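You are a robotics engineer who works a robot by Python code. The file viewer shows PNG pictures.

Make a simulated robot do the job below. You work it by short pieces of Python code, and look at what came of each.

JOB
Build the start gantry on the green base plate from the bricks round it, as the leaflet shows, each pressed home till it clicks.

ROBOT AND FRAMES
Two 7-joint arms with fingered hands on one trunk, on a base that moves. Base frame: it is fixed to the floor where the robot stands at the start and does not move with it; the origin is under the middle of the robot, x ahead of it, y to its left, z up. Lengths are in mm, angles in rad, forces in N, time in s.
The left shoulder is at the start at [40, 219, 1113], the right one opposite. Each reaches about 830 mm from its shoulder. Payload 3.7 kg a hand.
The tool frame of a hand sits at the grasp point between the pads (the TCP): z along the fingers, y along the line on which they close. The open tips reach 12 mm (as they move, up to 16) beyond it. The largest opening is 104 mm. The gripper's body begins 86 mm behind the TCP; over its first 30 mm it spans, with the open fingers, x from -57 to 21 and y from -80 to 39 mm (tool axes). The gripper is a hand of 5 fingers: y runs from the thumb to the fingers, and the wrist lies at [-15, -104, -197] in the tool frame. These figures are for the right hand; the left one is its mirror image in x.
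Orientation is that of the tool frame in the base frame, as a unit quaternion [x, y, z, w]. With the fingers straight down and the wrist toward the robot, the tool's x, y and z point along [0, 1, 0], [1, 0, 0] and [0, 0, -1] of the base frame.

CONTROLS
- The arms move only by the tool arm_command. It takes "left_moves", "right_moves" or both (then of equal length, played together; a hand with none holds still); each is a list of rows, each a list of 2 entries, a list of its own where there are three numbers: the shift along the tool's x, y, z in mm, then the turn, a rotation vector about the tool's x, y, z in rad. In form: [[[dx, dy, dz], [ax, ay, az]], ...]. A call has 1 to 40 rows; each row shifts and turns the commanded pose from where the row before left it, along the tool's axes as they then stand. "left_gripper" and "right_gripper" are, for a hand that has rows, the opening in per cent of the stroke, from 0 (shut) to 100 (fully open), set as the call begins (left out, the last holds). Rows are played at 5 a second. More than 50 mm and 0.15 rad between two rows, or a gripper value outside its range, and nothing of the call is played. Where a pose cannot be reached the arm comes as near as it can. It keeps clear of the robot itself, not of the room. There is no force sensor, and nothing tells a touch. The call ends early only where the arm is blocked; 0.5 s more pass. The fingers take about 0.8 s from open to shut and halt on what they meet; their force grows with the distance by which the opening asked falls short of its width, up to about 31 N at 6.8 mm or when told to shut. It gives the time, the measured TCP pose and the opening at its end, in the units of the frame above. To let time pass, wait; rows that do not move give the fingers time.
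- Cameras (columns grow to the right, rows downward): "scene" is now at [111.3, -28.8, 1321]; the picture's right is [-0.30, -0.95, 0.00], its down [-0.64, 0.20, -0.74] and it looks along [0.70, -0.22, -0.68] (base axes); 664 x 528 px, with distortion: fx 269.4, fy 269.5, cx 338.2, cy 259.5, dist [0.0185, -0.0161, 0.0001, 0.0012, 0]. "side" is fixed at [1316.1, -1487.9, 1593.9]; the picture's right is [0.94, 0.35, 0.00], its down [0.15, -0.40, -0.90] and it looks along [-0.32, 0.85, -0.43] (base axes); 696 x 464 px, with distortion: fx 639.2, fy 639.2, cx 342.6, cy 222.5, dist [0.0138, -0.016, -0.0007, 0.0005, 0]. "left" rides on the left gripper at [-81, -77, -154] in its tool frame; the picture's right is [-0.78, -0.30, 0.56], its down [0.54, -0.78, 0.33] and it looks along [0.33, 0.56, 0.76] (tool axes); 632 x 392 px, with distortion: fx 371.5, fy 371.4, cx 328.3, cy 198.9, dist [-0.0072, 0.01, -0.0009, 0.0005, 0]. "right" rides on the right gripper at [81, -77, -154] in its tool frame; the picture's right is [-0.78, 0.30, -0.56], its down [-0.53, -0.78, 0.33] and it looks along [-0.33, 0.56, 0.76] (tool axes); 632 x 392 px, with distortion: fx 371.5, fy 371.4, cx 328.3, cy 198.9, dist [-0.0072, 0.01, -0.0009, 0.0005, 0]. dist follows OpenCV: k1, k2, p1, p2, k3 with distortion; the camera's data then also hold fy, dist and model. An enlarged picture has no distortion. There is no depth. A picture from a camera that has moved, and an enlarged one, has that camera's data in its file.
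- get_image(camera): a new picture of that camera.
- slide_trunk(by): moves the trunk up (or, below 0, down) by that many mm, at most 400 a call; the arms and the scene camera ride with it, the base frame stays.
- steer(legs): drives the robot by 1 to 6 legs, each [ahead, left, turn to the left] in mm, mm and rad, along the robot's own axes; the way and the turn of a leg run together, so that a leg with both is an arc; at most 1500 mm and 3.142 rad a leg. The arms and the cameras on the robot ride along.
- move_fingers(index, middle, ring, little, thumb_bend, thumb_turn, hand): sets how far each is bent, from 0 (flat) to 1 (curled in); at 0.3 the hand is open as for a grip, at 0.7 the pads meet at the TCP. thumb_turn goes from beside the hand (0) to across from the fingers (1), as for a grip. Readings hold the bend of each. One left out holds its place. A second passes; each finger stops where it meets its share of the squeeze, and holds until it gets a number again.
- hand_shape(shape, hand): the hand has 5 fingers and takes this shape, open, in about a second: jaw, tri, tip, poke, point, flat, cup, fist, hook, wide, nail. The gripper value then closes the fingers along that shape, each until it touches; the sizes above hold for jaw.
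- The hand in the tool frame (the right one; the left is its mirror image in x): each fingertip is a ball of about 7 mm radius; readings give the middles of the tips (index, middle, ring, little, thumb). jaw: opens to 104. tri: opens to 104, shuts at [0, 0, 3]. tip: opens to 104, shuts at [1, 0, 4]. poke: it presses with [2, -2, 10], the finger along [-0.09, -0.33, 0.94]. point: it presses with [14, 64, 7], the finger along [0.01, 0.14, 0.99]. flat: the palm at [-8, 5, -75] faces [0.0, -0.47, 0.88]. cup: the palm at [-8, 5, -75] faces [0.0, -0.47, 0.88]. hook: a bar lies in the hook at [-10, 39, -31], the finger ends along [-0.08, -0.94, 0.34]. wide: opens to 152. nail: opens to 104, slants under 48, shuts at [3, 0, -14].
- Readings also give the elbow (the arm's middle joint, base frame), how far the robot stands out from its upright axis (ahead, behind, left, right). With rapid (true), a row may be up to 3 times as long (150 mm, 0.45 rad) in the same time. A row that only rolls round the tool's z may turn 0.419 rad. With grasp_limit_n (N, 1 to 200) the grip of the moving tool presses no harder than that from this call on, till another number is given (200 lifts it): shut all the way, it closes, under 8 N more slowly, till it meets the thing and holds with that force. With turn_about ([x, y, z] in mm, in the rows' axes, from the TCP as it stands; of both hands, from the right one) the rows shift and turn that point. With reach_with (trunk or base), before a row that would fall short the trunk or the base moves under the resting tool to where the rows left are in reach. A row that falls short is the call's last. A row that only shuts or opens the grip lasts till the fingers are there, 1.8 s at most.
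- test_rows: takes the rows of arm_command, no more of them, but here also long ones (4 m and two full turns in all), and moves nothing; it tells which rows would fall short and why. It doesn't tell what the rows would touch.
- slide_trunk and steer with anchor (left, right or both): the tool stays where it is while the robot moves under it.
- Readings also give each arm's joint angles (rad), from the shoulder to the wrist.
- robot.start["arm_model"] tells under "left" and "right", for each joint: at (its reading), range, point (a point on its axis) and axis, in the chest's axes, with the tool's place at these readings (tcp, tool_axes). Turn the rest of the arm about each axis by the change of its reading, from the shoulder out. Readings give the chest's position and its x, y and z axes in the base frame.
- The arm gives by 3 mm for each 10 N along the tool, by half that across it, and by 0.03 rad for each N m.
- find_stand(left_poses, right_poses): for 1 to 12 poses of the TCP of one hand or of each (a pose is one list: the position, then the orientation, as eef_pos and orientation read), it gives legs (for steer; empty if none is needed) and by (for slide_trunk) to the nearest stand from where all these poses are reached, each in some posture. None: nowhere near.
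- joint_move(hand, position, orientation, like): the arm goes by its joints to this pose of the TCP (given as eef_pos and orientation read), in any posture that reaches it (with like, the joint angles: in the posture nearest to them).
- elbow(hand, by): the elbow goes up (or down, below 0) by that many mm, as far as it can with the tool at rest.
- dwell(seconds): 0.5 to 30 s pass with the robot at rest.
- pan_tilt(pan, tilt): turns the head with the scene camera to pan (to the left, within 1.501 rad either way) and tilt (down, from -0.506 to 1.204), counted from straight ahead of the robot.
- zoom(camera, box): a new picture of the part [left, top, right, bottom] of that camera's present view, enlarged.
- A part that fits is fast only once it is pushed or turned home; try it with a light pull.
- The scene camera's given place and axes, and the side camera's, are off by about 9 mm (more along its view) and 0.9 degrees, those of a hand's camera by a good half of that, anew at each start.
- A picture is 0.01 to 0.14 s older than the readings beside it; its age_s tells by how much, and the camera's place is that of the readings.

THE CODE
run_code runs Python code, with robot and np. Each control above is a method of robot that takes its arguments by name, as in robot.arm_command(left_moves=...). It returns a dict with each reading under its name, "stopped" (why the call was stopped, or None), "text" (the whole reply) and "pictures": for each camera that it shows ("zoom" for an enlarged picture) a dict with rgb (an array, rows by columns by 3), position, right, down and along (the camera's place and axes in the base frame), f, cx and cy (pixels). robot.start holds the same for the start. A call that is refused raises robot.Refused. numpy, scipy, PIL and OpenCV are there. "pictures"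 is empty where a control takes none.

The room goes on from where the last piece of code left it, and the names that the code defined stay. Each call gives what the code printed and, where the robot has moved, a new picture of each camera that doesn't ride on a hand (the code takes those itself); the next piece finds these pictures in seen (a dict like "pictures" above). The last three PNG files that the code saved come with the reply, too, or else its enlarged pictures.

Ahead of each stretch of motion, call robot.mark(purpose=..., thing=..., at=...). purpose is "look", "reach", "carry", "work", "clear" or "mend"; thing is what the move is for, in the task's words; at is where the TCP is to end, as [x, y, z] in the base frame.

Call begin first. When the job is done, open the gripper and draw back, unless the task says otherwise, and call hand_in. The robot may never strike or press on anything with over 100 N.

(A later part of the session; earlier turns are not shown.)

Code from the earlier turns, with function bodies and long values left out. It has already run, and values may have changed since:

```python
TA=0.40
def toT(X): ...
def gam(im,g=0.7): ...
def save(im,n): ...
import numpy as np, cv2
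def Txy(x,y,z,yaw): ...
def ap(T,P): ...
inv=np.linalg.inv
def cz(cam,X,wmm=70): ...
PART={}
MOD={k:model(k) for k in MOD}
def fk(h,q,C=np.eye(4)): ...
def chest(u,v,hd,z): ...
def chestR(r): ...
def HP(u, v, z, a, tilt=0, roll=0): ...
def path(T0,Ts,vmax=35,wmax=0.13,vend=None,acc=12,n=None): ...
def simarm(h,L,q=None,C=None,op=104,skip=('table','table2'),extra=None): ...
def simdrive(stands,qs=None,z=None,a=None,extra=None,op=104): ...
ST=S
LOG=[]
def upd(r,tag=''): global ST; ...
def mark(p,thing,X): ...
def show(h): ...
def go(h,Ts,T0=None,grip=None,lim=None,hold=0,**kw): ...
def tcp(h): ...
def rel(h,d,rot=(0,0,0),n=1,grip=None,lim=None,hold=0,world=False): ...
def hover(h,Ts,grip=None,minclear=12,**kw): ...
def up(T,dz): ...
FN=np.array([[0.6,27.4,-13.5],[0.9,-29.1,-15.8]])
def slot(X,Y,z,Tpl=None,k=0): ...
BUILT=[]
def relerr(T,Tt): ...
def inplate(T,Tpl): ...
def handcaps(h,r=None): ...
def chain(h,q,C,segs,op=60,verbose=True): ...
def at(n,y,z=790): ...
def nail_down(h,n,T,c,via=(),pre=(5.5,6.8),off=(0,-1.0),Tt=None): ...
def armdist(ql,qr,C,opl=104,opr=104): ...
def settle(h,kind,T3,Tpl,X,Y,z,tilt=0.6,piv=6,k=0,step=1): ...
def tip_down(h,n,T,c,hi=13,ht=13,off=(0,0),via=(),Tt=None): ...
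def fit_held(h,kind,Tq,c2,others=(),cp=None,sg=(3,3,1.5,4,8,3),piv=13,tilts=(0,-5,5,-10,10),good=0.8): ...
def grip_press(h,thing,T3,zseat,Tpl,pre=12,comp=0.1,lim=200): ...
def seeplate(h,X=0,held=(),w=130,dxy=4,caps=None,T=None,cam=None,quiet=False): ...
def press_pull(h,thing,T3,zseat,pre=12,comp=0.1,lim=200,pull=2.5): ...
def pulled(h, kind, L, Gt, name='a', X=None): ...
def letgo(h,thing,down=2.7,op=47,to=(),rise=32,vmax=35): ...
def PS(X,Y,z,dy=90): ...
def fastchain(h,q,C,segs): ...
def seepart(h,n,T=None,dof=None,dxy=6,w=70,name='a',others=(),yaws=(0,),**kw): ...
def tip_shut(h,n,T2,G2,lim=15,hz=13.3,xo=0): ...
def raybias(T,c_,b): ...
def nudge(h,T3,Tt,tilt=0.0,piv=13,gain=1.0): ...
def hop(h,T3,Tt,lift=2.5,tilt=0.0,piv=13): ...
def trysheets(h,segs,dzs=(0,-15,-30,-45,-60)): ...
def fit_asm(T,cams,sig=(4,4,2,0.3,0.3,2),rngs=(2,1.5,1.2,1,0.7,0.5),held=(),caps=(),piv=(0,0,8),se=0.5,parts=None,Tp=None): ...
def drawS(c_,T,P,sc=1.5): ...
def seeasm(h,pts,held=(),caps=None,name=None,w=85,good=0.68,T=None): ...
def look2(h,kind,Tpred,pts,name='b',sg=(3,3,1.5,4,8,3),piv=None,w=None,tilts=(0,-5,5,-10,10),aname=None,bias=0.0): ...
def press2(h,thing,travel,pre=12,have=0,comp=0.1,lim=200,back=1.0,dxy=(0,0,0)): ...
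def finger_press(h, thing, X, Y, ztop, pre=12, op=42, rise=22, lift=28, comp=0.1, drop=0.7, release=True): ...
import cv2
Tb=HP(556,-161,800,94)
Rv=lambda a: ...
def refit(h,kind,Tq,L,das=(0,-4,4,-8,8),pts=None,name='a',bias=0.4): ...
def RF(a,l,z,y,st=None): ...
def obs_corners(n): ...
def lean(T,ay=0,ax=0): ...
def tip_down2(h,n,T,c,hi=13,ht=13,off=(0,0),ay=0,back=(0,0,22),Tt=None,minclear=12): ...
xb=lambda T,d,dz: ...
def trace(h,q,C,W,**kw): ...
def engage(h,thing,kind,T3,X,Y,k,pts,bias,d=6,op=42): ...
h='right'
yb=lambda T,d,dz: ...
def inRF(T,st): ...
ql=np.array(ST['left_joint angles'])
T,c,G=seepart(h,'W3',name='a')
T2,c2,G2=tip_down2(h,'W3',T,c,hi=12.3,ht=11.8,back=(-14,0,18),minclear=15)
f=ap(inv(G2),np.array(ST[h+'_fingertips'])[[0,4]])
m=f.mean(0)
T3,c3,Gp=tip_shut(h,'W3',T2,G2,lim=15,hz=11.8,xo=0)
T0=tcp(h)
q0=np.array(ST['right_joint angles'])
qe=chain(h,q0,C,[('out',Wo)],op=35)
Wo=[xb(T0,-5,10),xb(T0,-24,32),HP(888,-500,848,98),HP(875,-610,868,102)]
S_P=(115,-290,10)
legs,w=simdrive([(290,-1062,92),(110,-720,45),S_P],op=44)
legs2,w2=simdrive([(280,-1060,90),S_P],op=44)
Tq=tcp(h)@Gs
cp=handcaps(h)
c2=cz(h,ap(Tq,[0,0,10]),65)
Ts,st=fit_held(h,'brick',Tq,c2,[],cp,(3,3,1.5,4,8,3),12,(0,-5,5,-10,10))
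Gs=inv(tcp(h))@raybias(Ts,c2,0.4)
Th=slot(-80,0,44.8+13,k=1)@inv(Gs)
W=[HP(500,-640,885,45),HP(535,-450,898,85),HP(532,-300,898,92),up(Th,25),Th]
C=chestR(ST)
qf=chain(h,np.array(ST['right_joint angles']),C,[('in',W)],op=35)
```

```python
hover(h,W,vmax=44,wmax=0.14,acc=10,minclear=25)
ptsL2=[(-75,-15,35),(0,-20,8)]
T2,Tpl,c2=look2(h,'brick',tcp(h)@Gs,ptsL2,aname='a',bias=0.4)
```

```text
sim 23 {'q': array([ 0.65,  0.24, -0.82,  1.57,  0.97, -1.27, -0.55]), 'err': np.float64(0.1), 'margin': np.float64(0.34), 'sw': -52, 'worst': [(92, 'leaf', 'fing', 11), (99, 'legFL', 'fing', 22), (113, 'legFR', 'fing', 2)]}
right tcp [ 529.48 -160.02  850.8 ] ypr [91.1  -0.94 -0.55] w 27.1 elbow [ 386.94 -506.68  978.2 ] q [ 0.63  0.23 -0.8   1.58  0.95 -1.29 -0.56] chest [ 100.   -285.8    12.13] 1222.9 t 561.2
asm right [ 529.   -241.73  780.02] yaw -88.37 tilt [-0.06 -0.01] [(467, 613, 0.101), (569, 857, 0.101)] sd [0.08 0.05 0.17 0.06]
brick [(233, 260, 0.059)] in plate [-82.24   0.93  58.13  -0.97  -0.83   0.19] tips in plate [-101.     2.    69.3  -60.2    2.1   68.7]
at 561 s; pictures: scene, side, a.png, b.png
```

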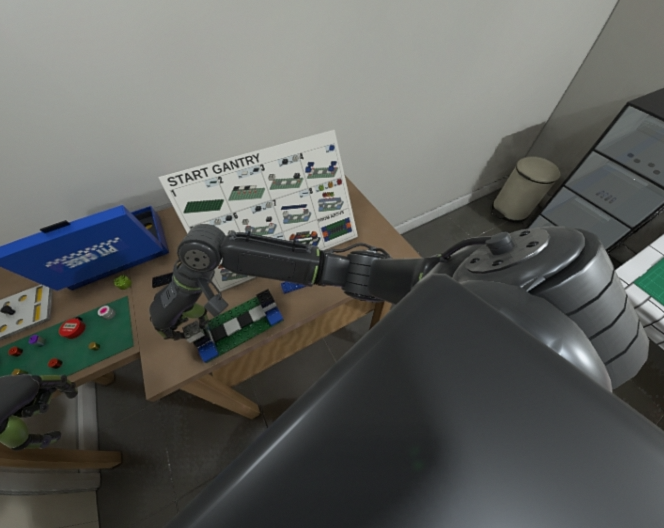

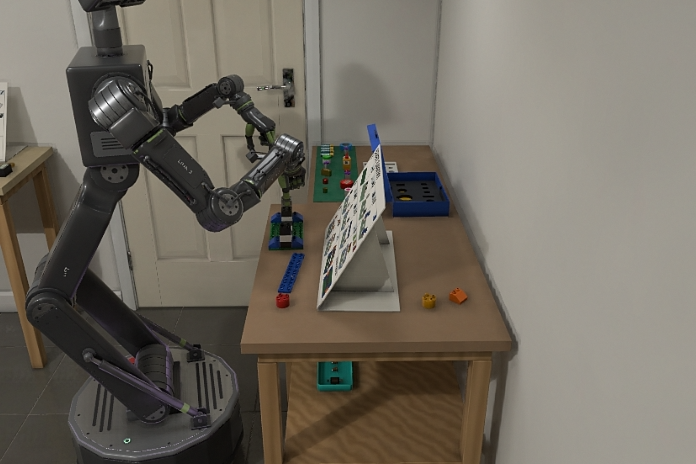

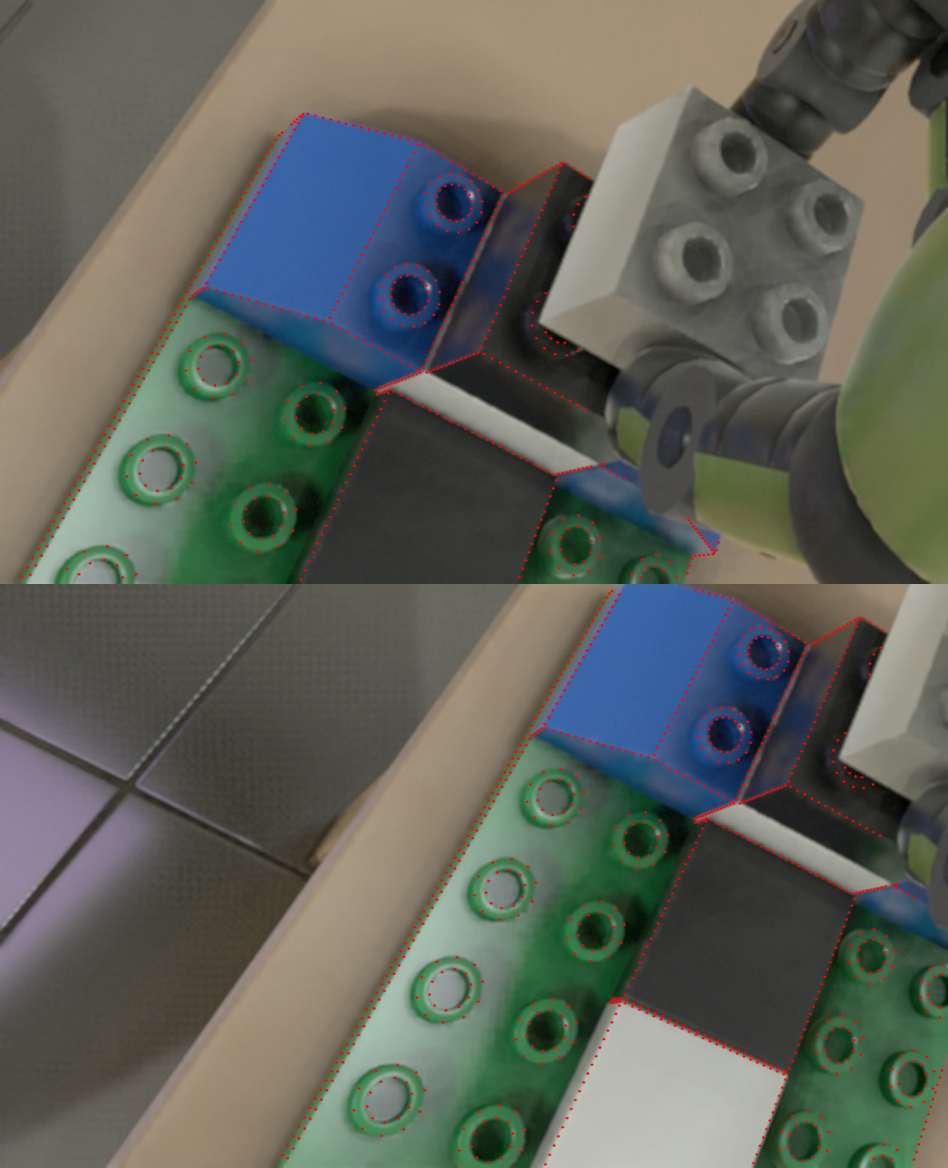

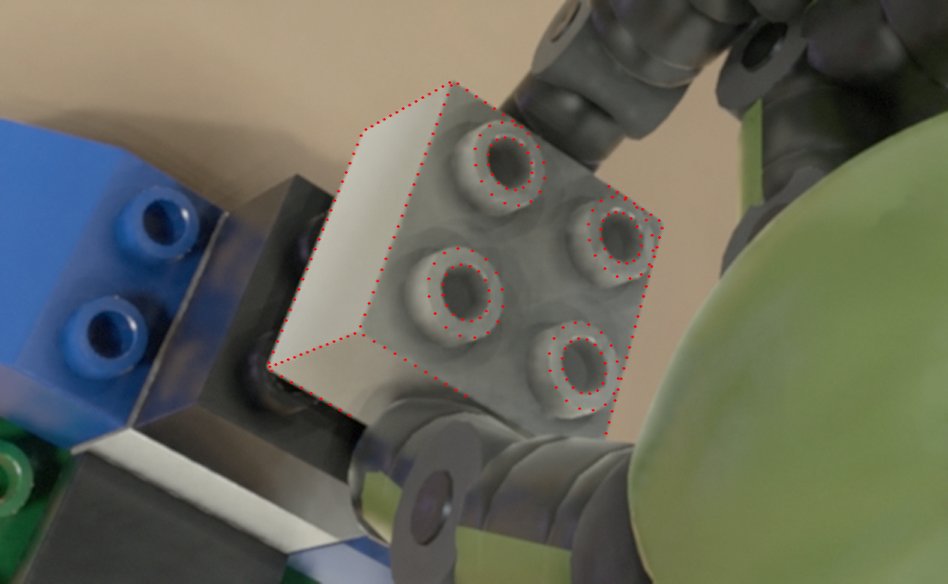

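```python
Tq=settle(h,'brick',T2,Tpl,-80.3,0.4,44.8+4.6,tilt=0.6,piv=12,k=1)
T3,Tpl,c2=look2(h,'brick',Tq,ptsL2,bias=0.4)
```

```text
move [ 0.81 -2.28  8.67 -0.5  -0.58  0.19]
right tcp [ 527.29 -163.66  843.6 ] ypr [90.75 -1.29 -1.09] w 27.1 elbow [ 381.24 -515.78  974.5 ] q [ 0.6   0.24 -0.8   1.59  0.94 -1.26 -0.57] chest [  99.96 -285.89   12.13] 1222.9 t 562.5
asm right [ 527.55 -240.56  778.56] yaw -88.41 tilt [-0.16 -0.09] [(384, 542, 0.119), (534, 816, 0.12)] sd [0.09 0.06 0.18 0.06]
brick [(233, 260, 0.062)] in plate [-78.18  -1.14  49.4   -0.44  -0.2   -0.1 ] tips in plate [-96.6  -0.1  60.9 -55.9  -0.3  60. ]
at 562 s; pictures: scene, side, b.png
```

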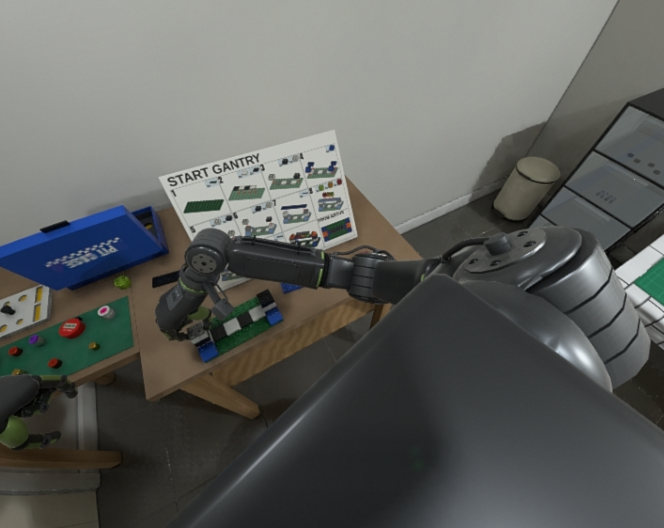

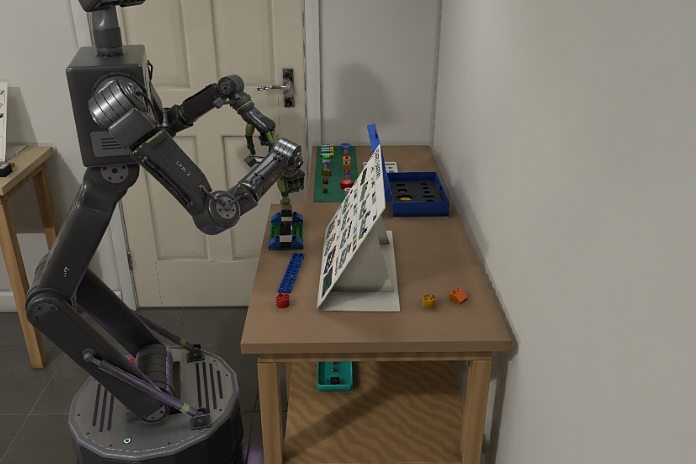

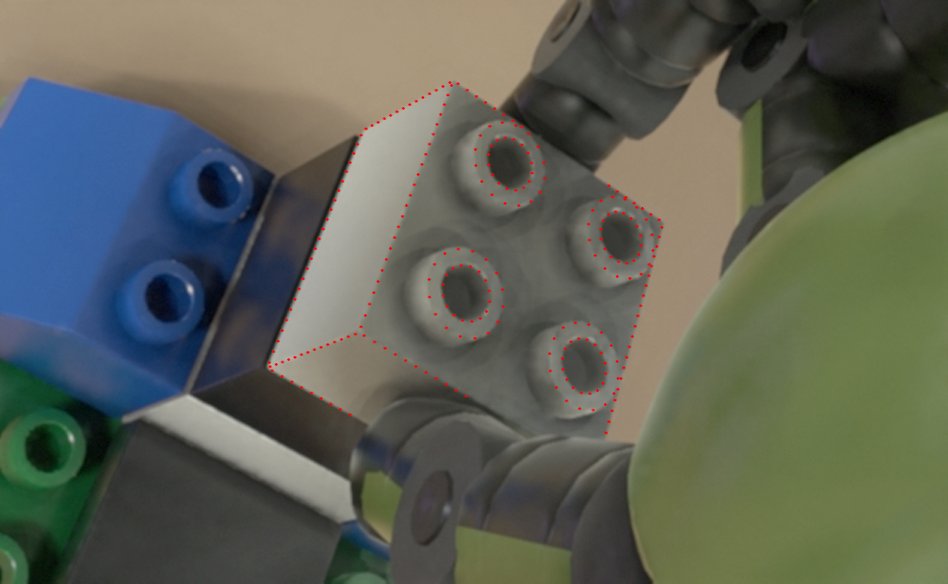

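```python
Tq=hop(h,T3,slot(-79.7,-0.25,48.0,Tpl,k=1),lift=0.8,piv=12)
T3,Tpl,c2=look2(h,'brick',Tq,ptsL2,bias=0.4)
```

```text
move [-0.75  1.46  1.45 -0.    0.   -0.1 ]
right tcp [ 528.38 -161.08  842.4 ] ypr [90.75 -1.29 -1.09] w 27.1 elbow [ 379.82 -512.46  972.7 ] q [ 0.61  0.24 -0.8   1.59  0.94 -1.26 -0.57] chest [ 100.09 -285.84   12.13] 1222.9 t 563.5
asm right [ 527.29 -241.34  779.05] yaw -88.46 tilt [ 0.01 -0.03] [(395, 558, 0.113), (562, 847, 0.116)] sd [0.08 0.06 0.17 0.06]
brick [(228, 260, 0.058)] in plate [-80.33  -0.69  48.82  -0.43  -0.36  -0.13] tips in plate [-98.9   0.5  60.2 -58.1   0.2  59.3]
at 564 s; pictures: scene, side, b.png
```

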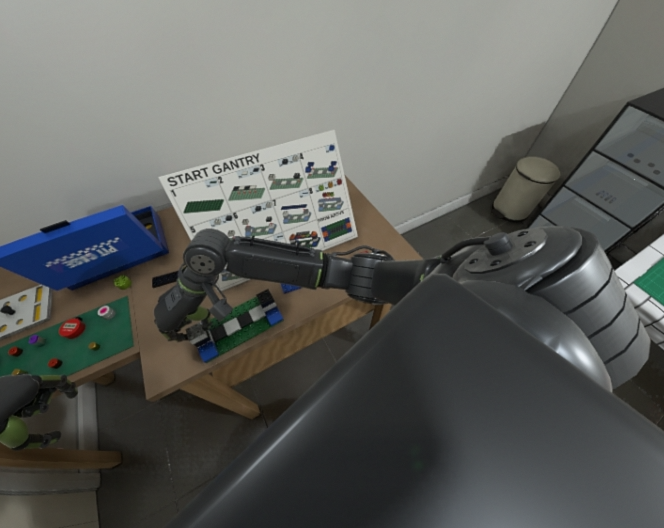

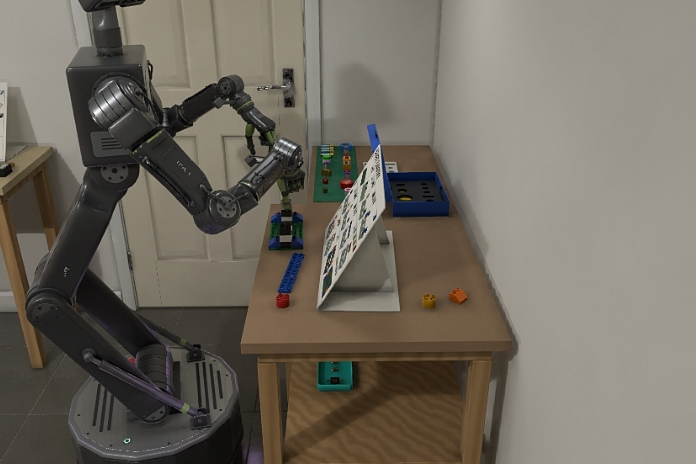

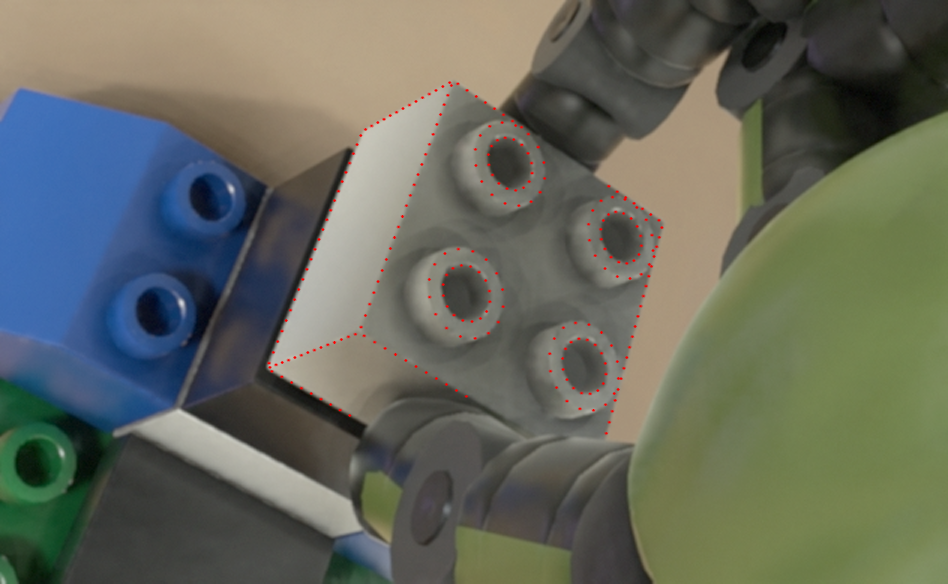

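```python
Tq=hop(h,T3,slot(-80.2,0.05,48.2,Tpl,k=1),lift=0.8,piv=12)
T3,Tpl,c2=look2(h,'brick',Tq,ptsL2,bias=0.4)
```

```text
move [-0.64 -0.21  0.63 -0.    0.   -0.13]
right tcp [ 529.53 -162.21  841.3 ] ypr [91.22 -1.2  -0.96] w 27.1 elbow [ 382.81 -509.49  975.7 ] q [ 0.61  0.24 -0.8   1.58  0.95 -1.26 -0.58] chest [  99.77 -285.82   12.13] 1222.9 t 564.5
asm right [ 528.32 -243.05  779.46] yaw -88.60 tilt [-0.07 -0.18] [(393, 544, 0.106), (551, 844, 0.109)] sd [0.08 0.06 0.17 0.06]
brick [(232, 261, 0.055)] in plate [-80.2   -0.01  48.07  -0.69  -0.41   0.26] tips in plate [-98.9   1.1  59.2 -58.1   1.2  58.3]
at 565 s; pictures: scene, side, b.png
```

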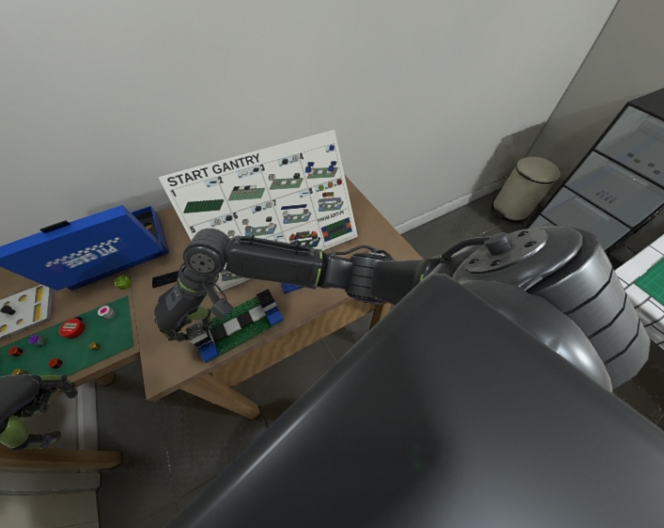

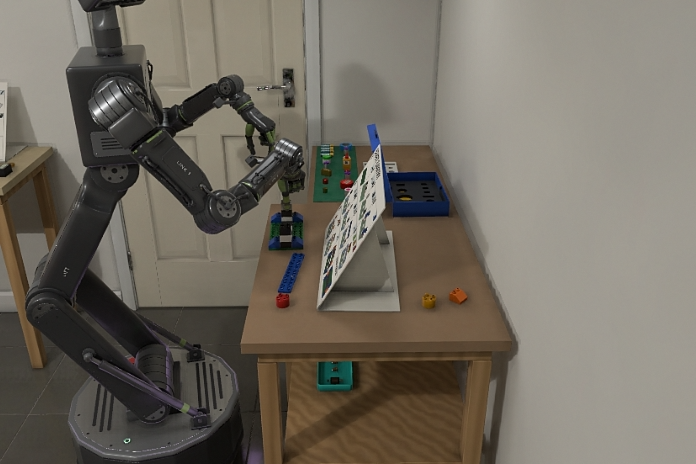

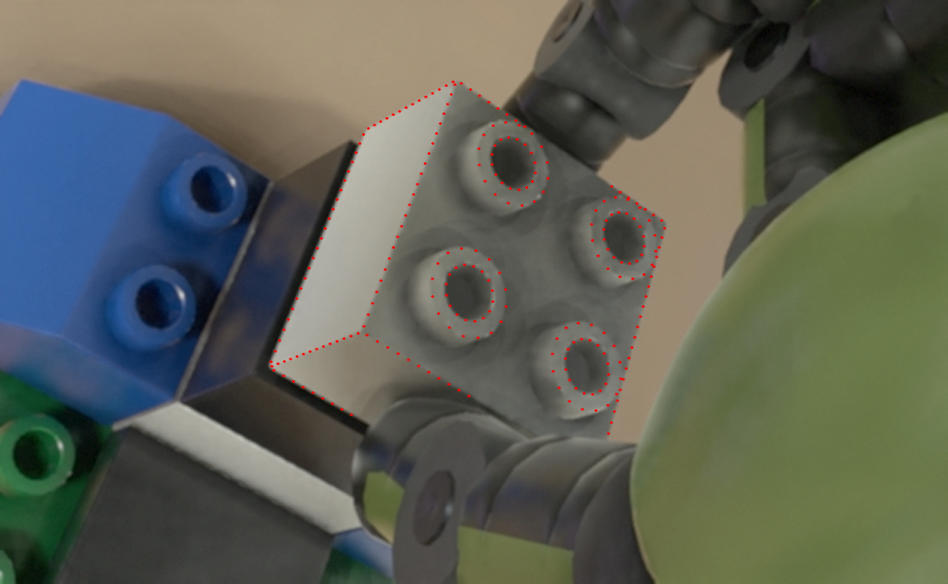

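```python
T3,Tpl,c2=engage(h,'white brick','brick',T3,-80,0,1,ptsL2,0.3)
e=inplate(T3,Tpl);assert abs(e[0]+80)<1 and abs(e[1])<1 and e[2]<48.6
finger_press(h,'white brick',-80,-0.3,64.0,pre=13,release=False,lift=20,drop=0.0,rise=27)
T3,Tpl,c2=refit(h,'brick',slot(-80,0,44.9,k=1),Txy(-80,0,44.8,np.pi/2),pts=ptsL2,bias=0.3)
cA=cz(h,ap(Tpl,[-66,-10,38]),45);save(gam(cA['rgb'],0.6),'b')
```

```text
went 0.5032051344593356
right tcp [ 529.12 -164.21  836.8 ] ypr [91.22 -1.2  -0.96] w 44.6 elbow [ 381.63 -511.27  975.7 ] q [ 0.61  0.24 -0.8   1.57  0.94 -1.25 -0.59] chest [ 100.09 -285.84   12.13] 1222.9 t 566.9
asm right [ 528.05 -242.91  780.88] yaw -88.32 tilt [ 0.1  -0.15] [(379, 530, 0.111), (522, 800, 0.119)] sd [0.08 0.06 0.18 0.07]
brick [(276, 312, 0.056)] in plate [-80.11  -0.07  47.05  -3.53  -0.02   0.24] tips in plate [-107.7    2.1   54.4  -48.4    2.4   55.1]
16 0.64
right tcp [ 528.65 -190.5   876.2 ] ypr [91.09  0.07 -0.34] w 44.4 elbow [ 389.96 -528.8   984.3 ] q [ 0.64  0.3  -0.77  1.69  1.   -1.36 -0.52] chest [ 100.1  -286.06   12.13] 1222.9 t 570.6
asm right [ 529.15 -240.62  779.62] yaw -88.67 tilt [-0.17  0.06] [(498, 633, 0.102), (584, 838, 0.113)] sd [0.07 0.05 0.16 0.05]
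brick [(195, 225, 0.079)] in plate [-80.28   0.14  44.62   0.    -0.35  -0.05] tips in plate [-80.6  -0.9  91.9 -21.4  -0.4  94.1]
at 571 s; pictures: scene, side, a.png, b.png
```

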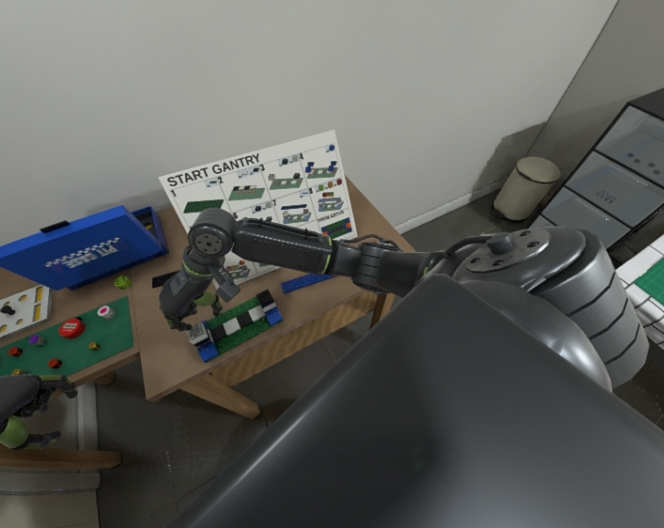

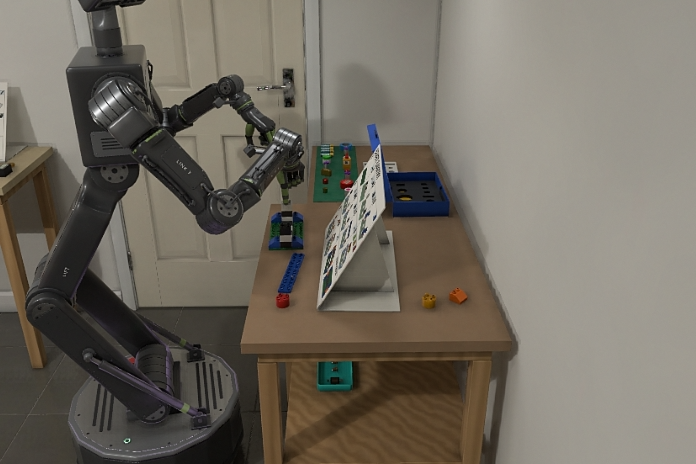

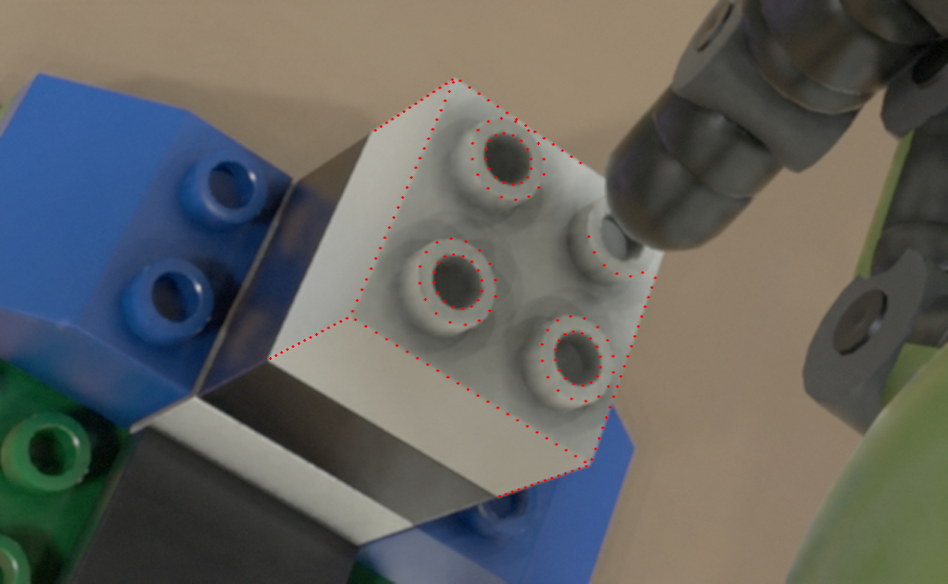

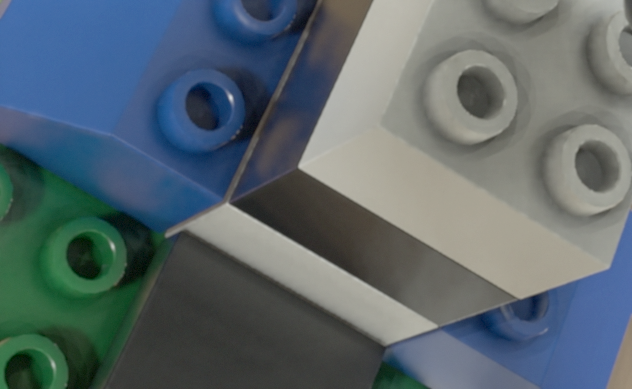

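```python
BUILT.append(('W3',Txy(-80,0,44.8,np.pi/2)))
Tpl=PART['G'][1]
a=cz('scene',ap(Tpl,[0,0,25]),125);b=cz('left',ap(Tpl,[-60,0,30]),90)
save(gam(cv2.resize(a['rgb'],None,fx=1.6,fy=1.6,interpolation=cv2.INTER_CUBIC),0.6),'a');save(gam(cv2.resize(b['rgb'],None,fx=1.6,fy=1.6,interpolation=cv2.INTER_CUBIC),0.6),'b')
print(FN,{k:(v if np.ndim(v)==0 else np.shape(v)) for k,v in MOD['blue12'].items()})
Tb=at('B12',-90,830);C=chestR(ST);q0=np.array(ST['right_joint angles'])
W=[HP(535,-300,890,65),HP(548,-420,865,15),Tb]
qe=chain(h,q0,C,[('to',W),('dn',[at('B12',-90,778)]),('up',[at('B12',-90,800),HP(550,-450,885,-5),HP(535,-300,890,1),HP(528,-242,860,1.4)])],op=42)
print('arms',armdist(np.array(ST['left_joint angles']),qe,C,44,35))
```

```text
Traceback (most recent call last):
  File "code299", line 6, in <module>
    print(FN,{k:(v if np.ndim(v)==0 else np.shape(v)) for k,v in MOD['blue12'].items()})
                      ~~~~~~~^^^
ValueError: setting an array element with a sequence. The requested array has an inhomogeneous shape after 2 dimensions. The detected shape was (6, 2) + inhomogeneous part.
at 571 s; pictures: a.png, b.png
```

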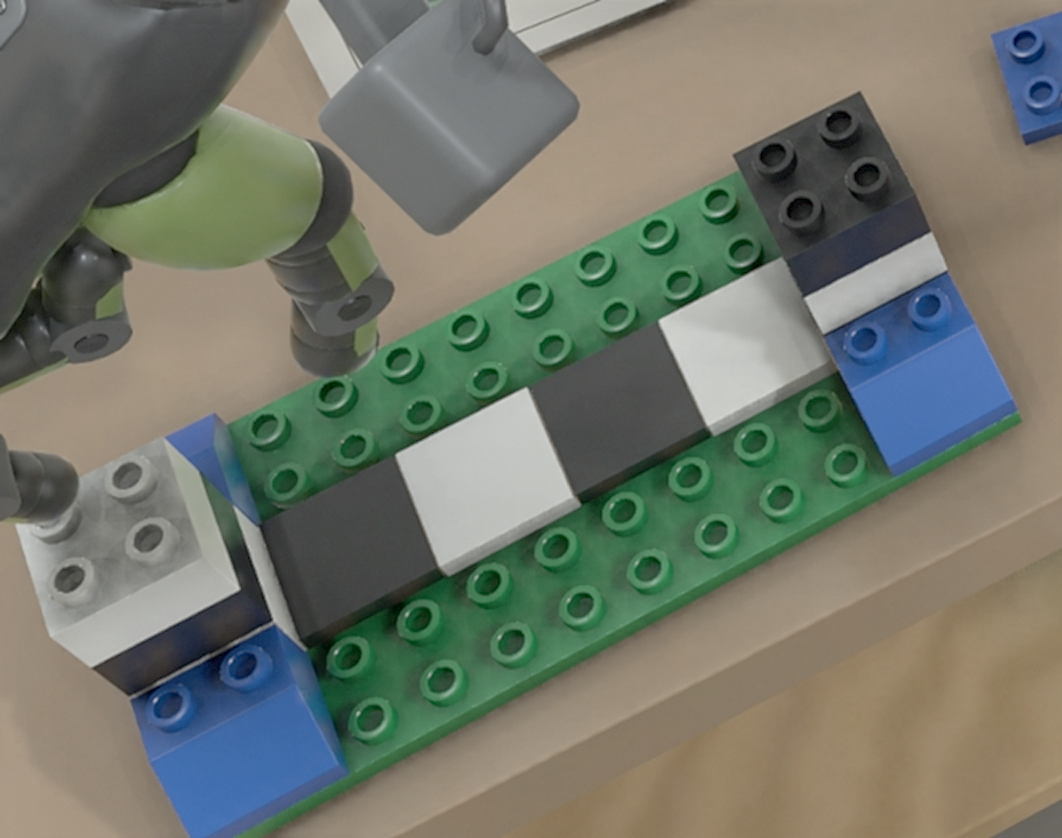

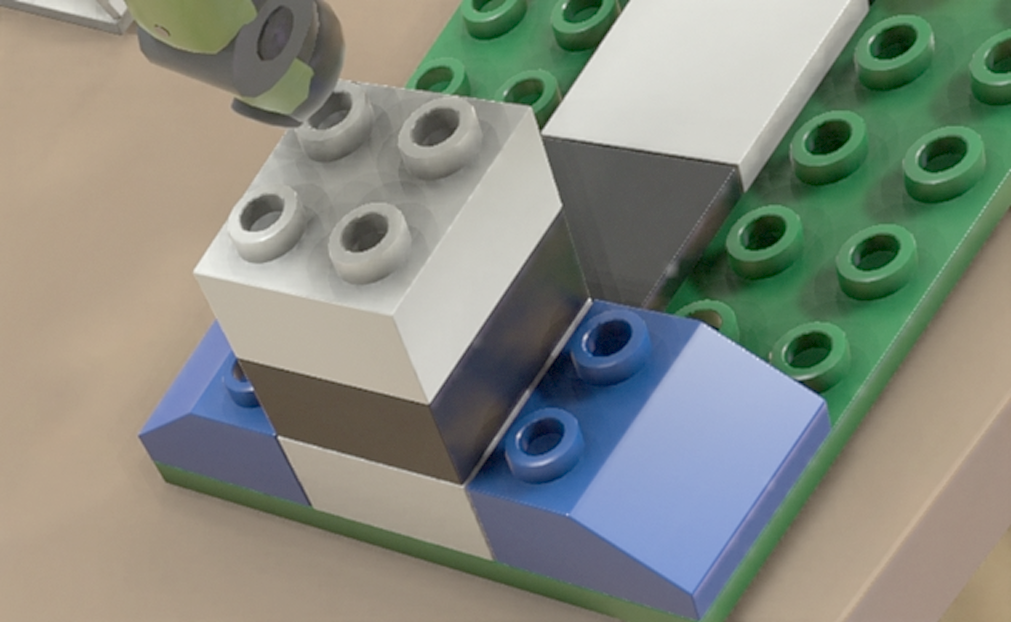

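```python
print(FN)
Tb=at('B12',-90,830);C=chestR(ST);q0=np.array(ST['right_joint angles'])
W=[HP(535,-300,890,65),HP(548,-420,865,15),Tb]
qe=chain(h,q0,C,[('to',W),('dn',[at('B12',-90,778)]),('up',[at('B12',-90,800),HP(550,-450,885,-5),HP(535,-300,890,1),HP(528,-242,860,1.4)])],op=42)
print('arms',armdist(np.array(ST['left_joint angles']),qe,C,44,35))
for t_,r_ in LOG:
    if r_.get('right_shape')=='nail' and r_['right_gripper_width']<36: print(t_,r_['t'],r_['right_gripper_width'],np.array(r_['right_fingertips'])[[0,4]].ravel(),toT(np.array(r_['right_eef_pos'])))
```

```text
[[  0.6  27.4 -13.5]
 [  0.9 -29.1 -15.8]]
to       16 [-0.03  0.53 -0.26  2.13  0.05 -1.47  0.81] err 0.0 mg 0.32 sw -53 [(45, 'leaf', 'fing', 15), (125, 'supL', 'fing', 5)]
dn       4 [-0.08  0.5  -0.29  2.   -0.01 -1.3   0.84] err 0.0 mg 0.4 sw -53 [(21, 'leaf', 'fing', 3), (151, 'supR', 'palm', 0)]
up       11 [ 0.32  0.12 -0.75  1.96 -0.22 -1.72  0.88] err 0.0 mg 0.22 sw -71 [(26, 'leaf', 'fing', 0), (131, 'supL', 'fing', 6)]
arms 126
rel 109.1 26.0 [  2.8  20.8 -13.3   1.9 -23.1 -14.4] [ 490.1  -279.63  774.8 ]
rel 110.0 25.4 [  2.8  20.8 -13.3   1.4 -21.8 -13.4] [ 488.41 -278.48  785.5 ]
go 113.3 25.5 [  2.8  20.8 -13.3   1.6 -21.7 -15.3] [ 616.7  -129.37  776.2 ]
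rel 186.6 27.2 [  2.4  20.4 -14.5   1.3 -22.  -15. ] [ 617.99 -127.09  773.1 ]
go 189.7 26.0 [  2.5  20.  -13.1   1.3 -22.  -15. ] [ 526.36 -200.28  791.4 ]
go 190.7 26.0 [  2.5  20.  -13.1   1.3 -22.  -15. ] [ 524.48 -197.53  785.2 ]
rel 191.2 26.3 [  2.5  20.  -13.1   1.3 -22.  -15. ] [ 524.48 -197.53  784.7 ]
rel 209.3 27.4 [  1.6  19.6 -12.8   1.9 -22.5 -15.3] [ 556.48 -722.22  773.9 ]
go 214.9 25.6 [  3.8  20.4 -13.2   3.  -22.7 -14.8] [ 519.73 -234.18  787.4 ]
go 215.9 25.8 [  3.8  20.4 -13.2   3.  -22.7 -14.8] [ 521.33 -236.05  785.7 ]
go 259.4 34.3 [  3.4  20.6 -15.9   1.7 -23.8 -15.4] [ 755.35 -706.63  772.3 ]
rel 260.4 29.5 [  2.5  20.1 -14.2   1.8 -23.7 -15.9] [ 754.94 -703.74  772.  ]
rel 261.5 26.5 [  2.5  20.1 -14.2   2.  -22.  -15.1] [ 755.9  -703.28  793.1 ]
go 264.9 26.5 [  2.5  20.1 -14.2   2.  -22.  -15.1] [ 562.15 -744.26  840.5 ]
steer 267.6 26.4 [  2.5  20.1 -14.2   2.8 -22.2 -14.8] [ 496.43 -463.4   840.2 ]
go 270.8 26.4 [  2.5  19.5 -13.2   0.  -21.9 -15.4] [ 524.05 -303.32  795.2 ]
go 272.1 26.1 [  2.5  19.5 -13.2   1.9 -22.5 -15.3] [ 527.24 -297.83  787.6 ]
go 272.8 26.1 [  2.5  19.5 -13.2   1.9 -22.5 -15.3] [ 525.47 -296.1   786.2 ]
at 571 s; pictures: none, as the robot has not moved
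```

```python
mark('reach','blue 2x12 plate',at('B12',-90,774)[:3,3])
upd(robot.hand_shape(shape='nail',hand=h));
Tb=at('B12',-90,812);Tb[:3,3]-=Tb[:3,1]*4
W=[HP(535,-300,892,65),HP(546,-420,862,15),Tb]
hover(h,W,grip=39.5,lim=5,vmax=44,wmax=0.14,minclear=20)
print(np.array(ST['right_fingertips'])[[0,4]])
T,c,G=seepart(h,'B12',name='a',w=170,dxy=6)
```

```text
Traceback (most recent call last):
  File "code301", line 6, in <module>
    hover(h,W,grip=39.5,lim=5,vmax=44,wmax=0.14,minclear=20)
    ~~~~~^^^^^^^^^^^^^^^^^^^^^^^^^^^^^^^^^^^^^^^^^^^^^^^^^^^
  File "code63", line 2, in hover
    T0=tcp(h);L=path(T0,Ts,**kw);sa=simarm(h,L,op=60)
                ~~~~^^^^^^^^^^^^
TypeError: path() got an unexpected keyword argument 'lim'
at 572 s; pictures: scene, side
```

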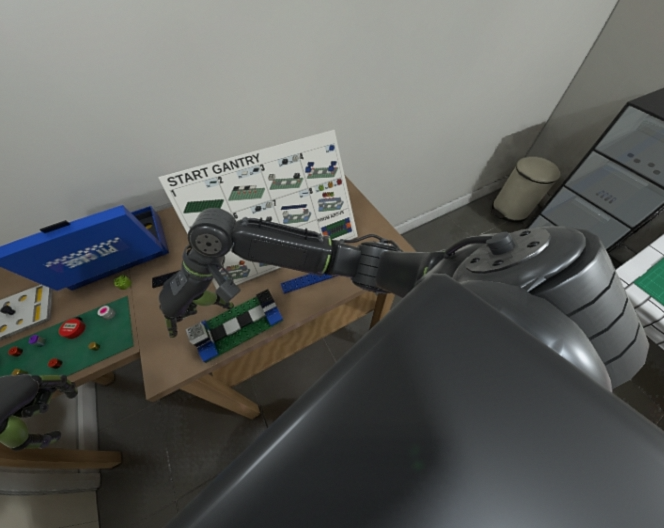

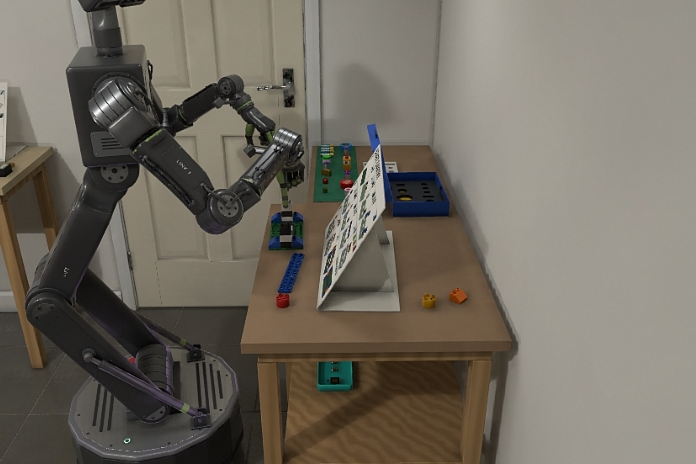

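```python
def hover(h,Ts,grip=None,minclear=12,lim=None,**kw):
    T0=tcp(h);L=path(T0,Ts,**kw);sa=simarm(h,L,op=60)
    print('sim',len(L),sa)
    assert sa['err']<3 and sa['worst'][0][0]>=minclear and len(L)<=40
    r=go(h,Ts,T0=T0,grip=grip,lim=lim,**kw);show(h);return r
W=[HP(533,-270,895,72),HP(546,-420,865,15),Tb]
hover(h,W,grip=39.5,lim=5,vmax=44,wmax=0.14,minclear=20)
print(np.array(ST['right_fingertips'])[[0,4]])
T,c,G=seepart(h,'B12',name='a',w=170,dxy=6)
```

```text
sim 16 {'q': array([-0.06,  0.52, -0.27,  2.1 ,  0.02, -1.41,  0.82]), 'err': np.float64(0.0), 'margin': np.float64(0.31), 'sw': -53, 'worst': [(32, 'leaf', 'fing', 15), (125, 'supL', 'fing', 5), (149, 'supR', 'fing', 15)]}
right tcp [ 547.6 -468.2  808.1] ypr [-9.36  0.07  0.09] w 41.2 elbow [ 211.27 -636.09  942.  ] q [-0.08  0.49 -0.24  2.11  0.01 -1.41  0.8 ] chest [  99.36 -286.29   12.13] 1221.5 t 578.2
[[  0.8  27.7 -14. ]
 [  0.9 -28.4 -14.9]]
B12 right [ 550.95 -466.1   779.66] yaw 80.97 [(512, 660, 0.104)] tips in part [ -0.31 -23.25  43.76   0.08  32.85  44.71]
at 578 s; pictures: scene, side, a.png
```

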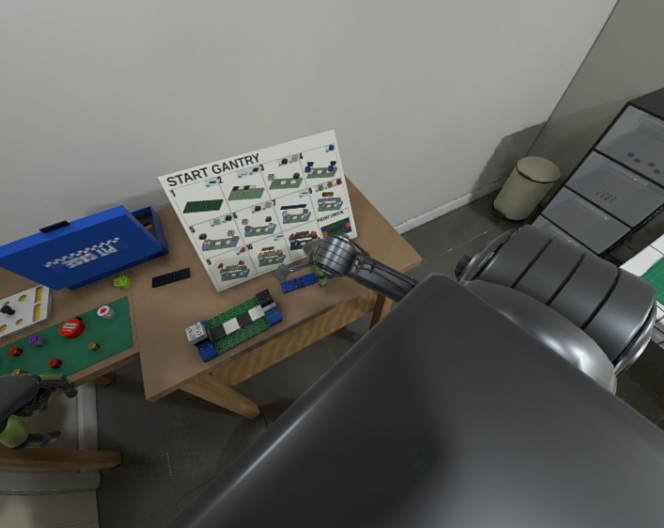

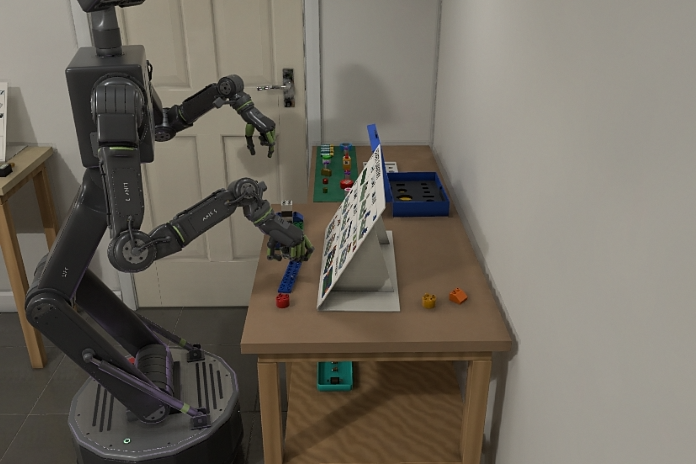

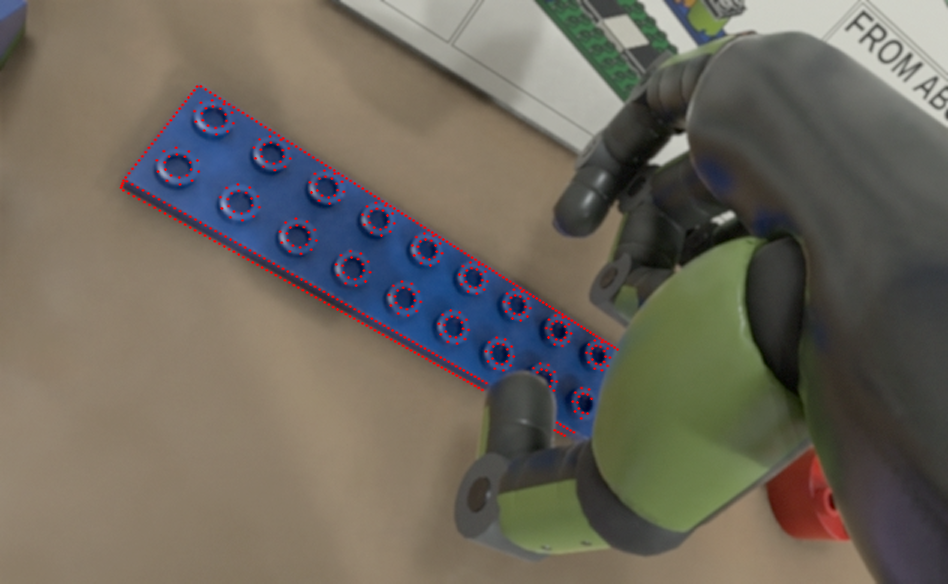

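```python
T2,c2,G2=nail_down(h,'B12',T,c,off=(-1.5,-1.0))
```

```text
5 {'q': array([-0.11,  0.48, -0.26,  1.99, -0.04, -1.26,  0.82]), 'err': np.float64(0.1), 'margin': np.float64(0.42), 'sw': -55, 'worst': [(11, 'leaf', 'fing', 4), (148, 'supR', 'fing', 0), (172, 'legFR', 'fing', 4)]}
right tcp [ 553.61 -471.18  772.4 ] ypr [-8.38 -0.8  -0.1 ] w 41.5 elbow [ 202.76 -634.66  939.2 ] q [-0.1   0.48 -0.26  2.   -0.03 -1.27  0.81] chest [  98.87 -286.41   12.13] 1221.6 t 579.5
[  0.6  27.4 -14.7   0.9 -28.4 -14.9] cmd [ 550.71 -468.33  771.18] cam [ 552.09 -470.15  774.23]
B12 right [ 551.2  -467.5   779.92] yaw 80.85 [(332, 644, 0.056)] tips in part [ -1.51 -28.5    9.36  -1.88  27.3    8.84]
at 580 s; pictures: scene, side, a.png
```

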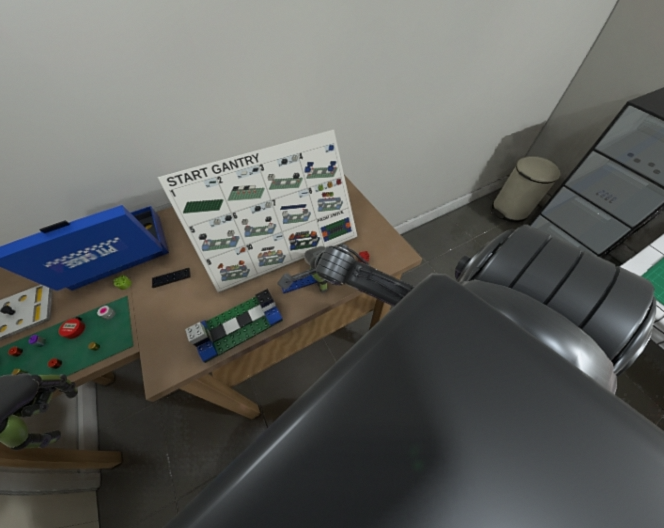

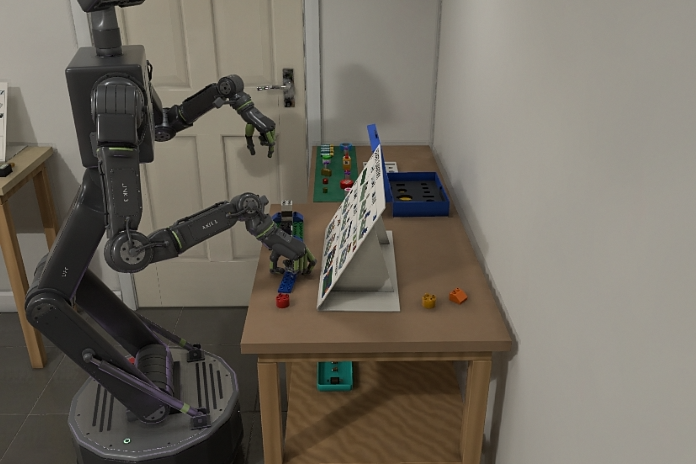

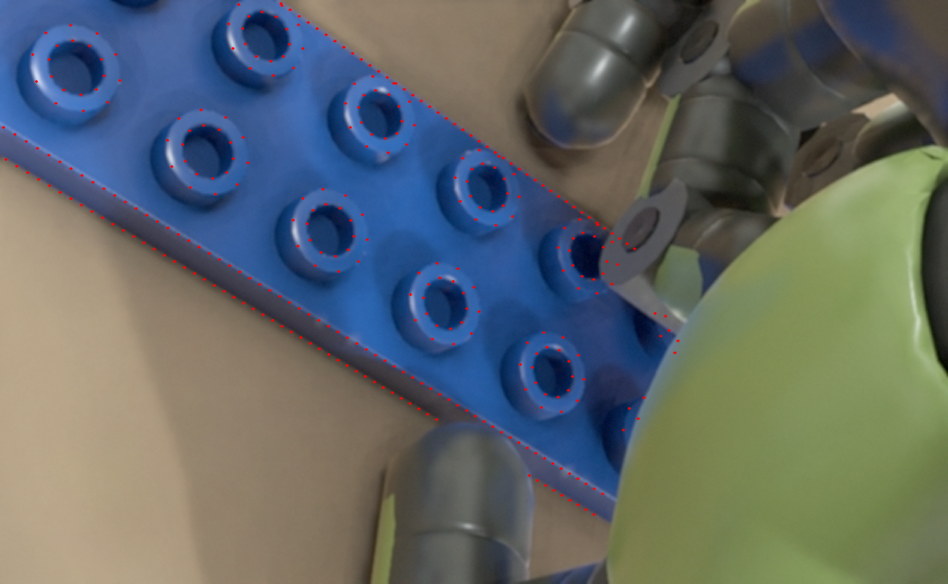

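```python
PART['B12'][1]=T2
rel(h,[0,0,0],grip=0,lim=5,hold=1);print('w',ST[h+'_gripper_width'],np.array(ST['right_fingertips'])[[0,4]])
T3,c3,Gp=seepart(h,'B12',dxy=3,w=110,name='a')
```

```text
w 29.0 [[  3.6  19.9 -13.5]
 [  1.9 -23.2 -14.9]]
B12 right [ 551.8  -466.5   779.75] yaw 81.28 [(392, 613, 0.089)] tips in part [  0.64 -20.17   7.95  -1.29  22.94   8.64]
at 580 s; pictures: scene, side, a.png
```

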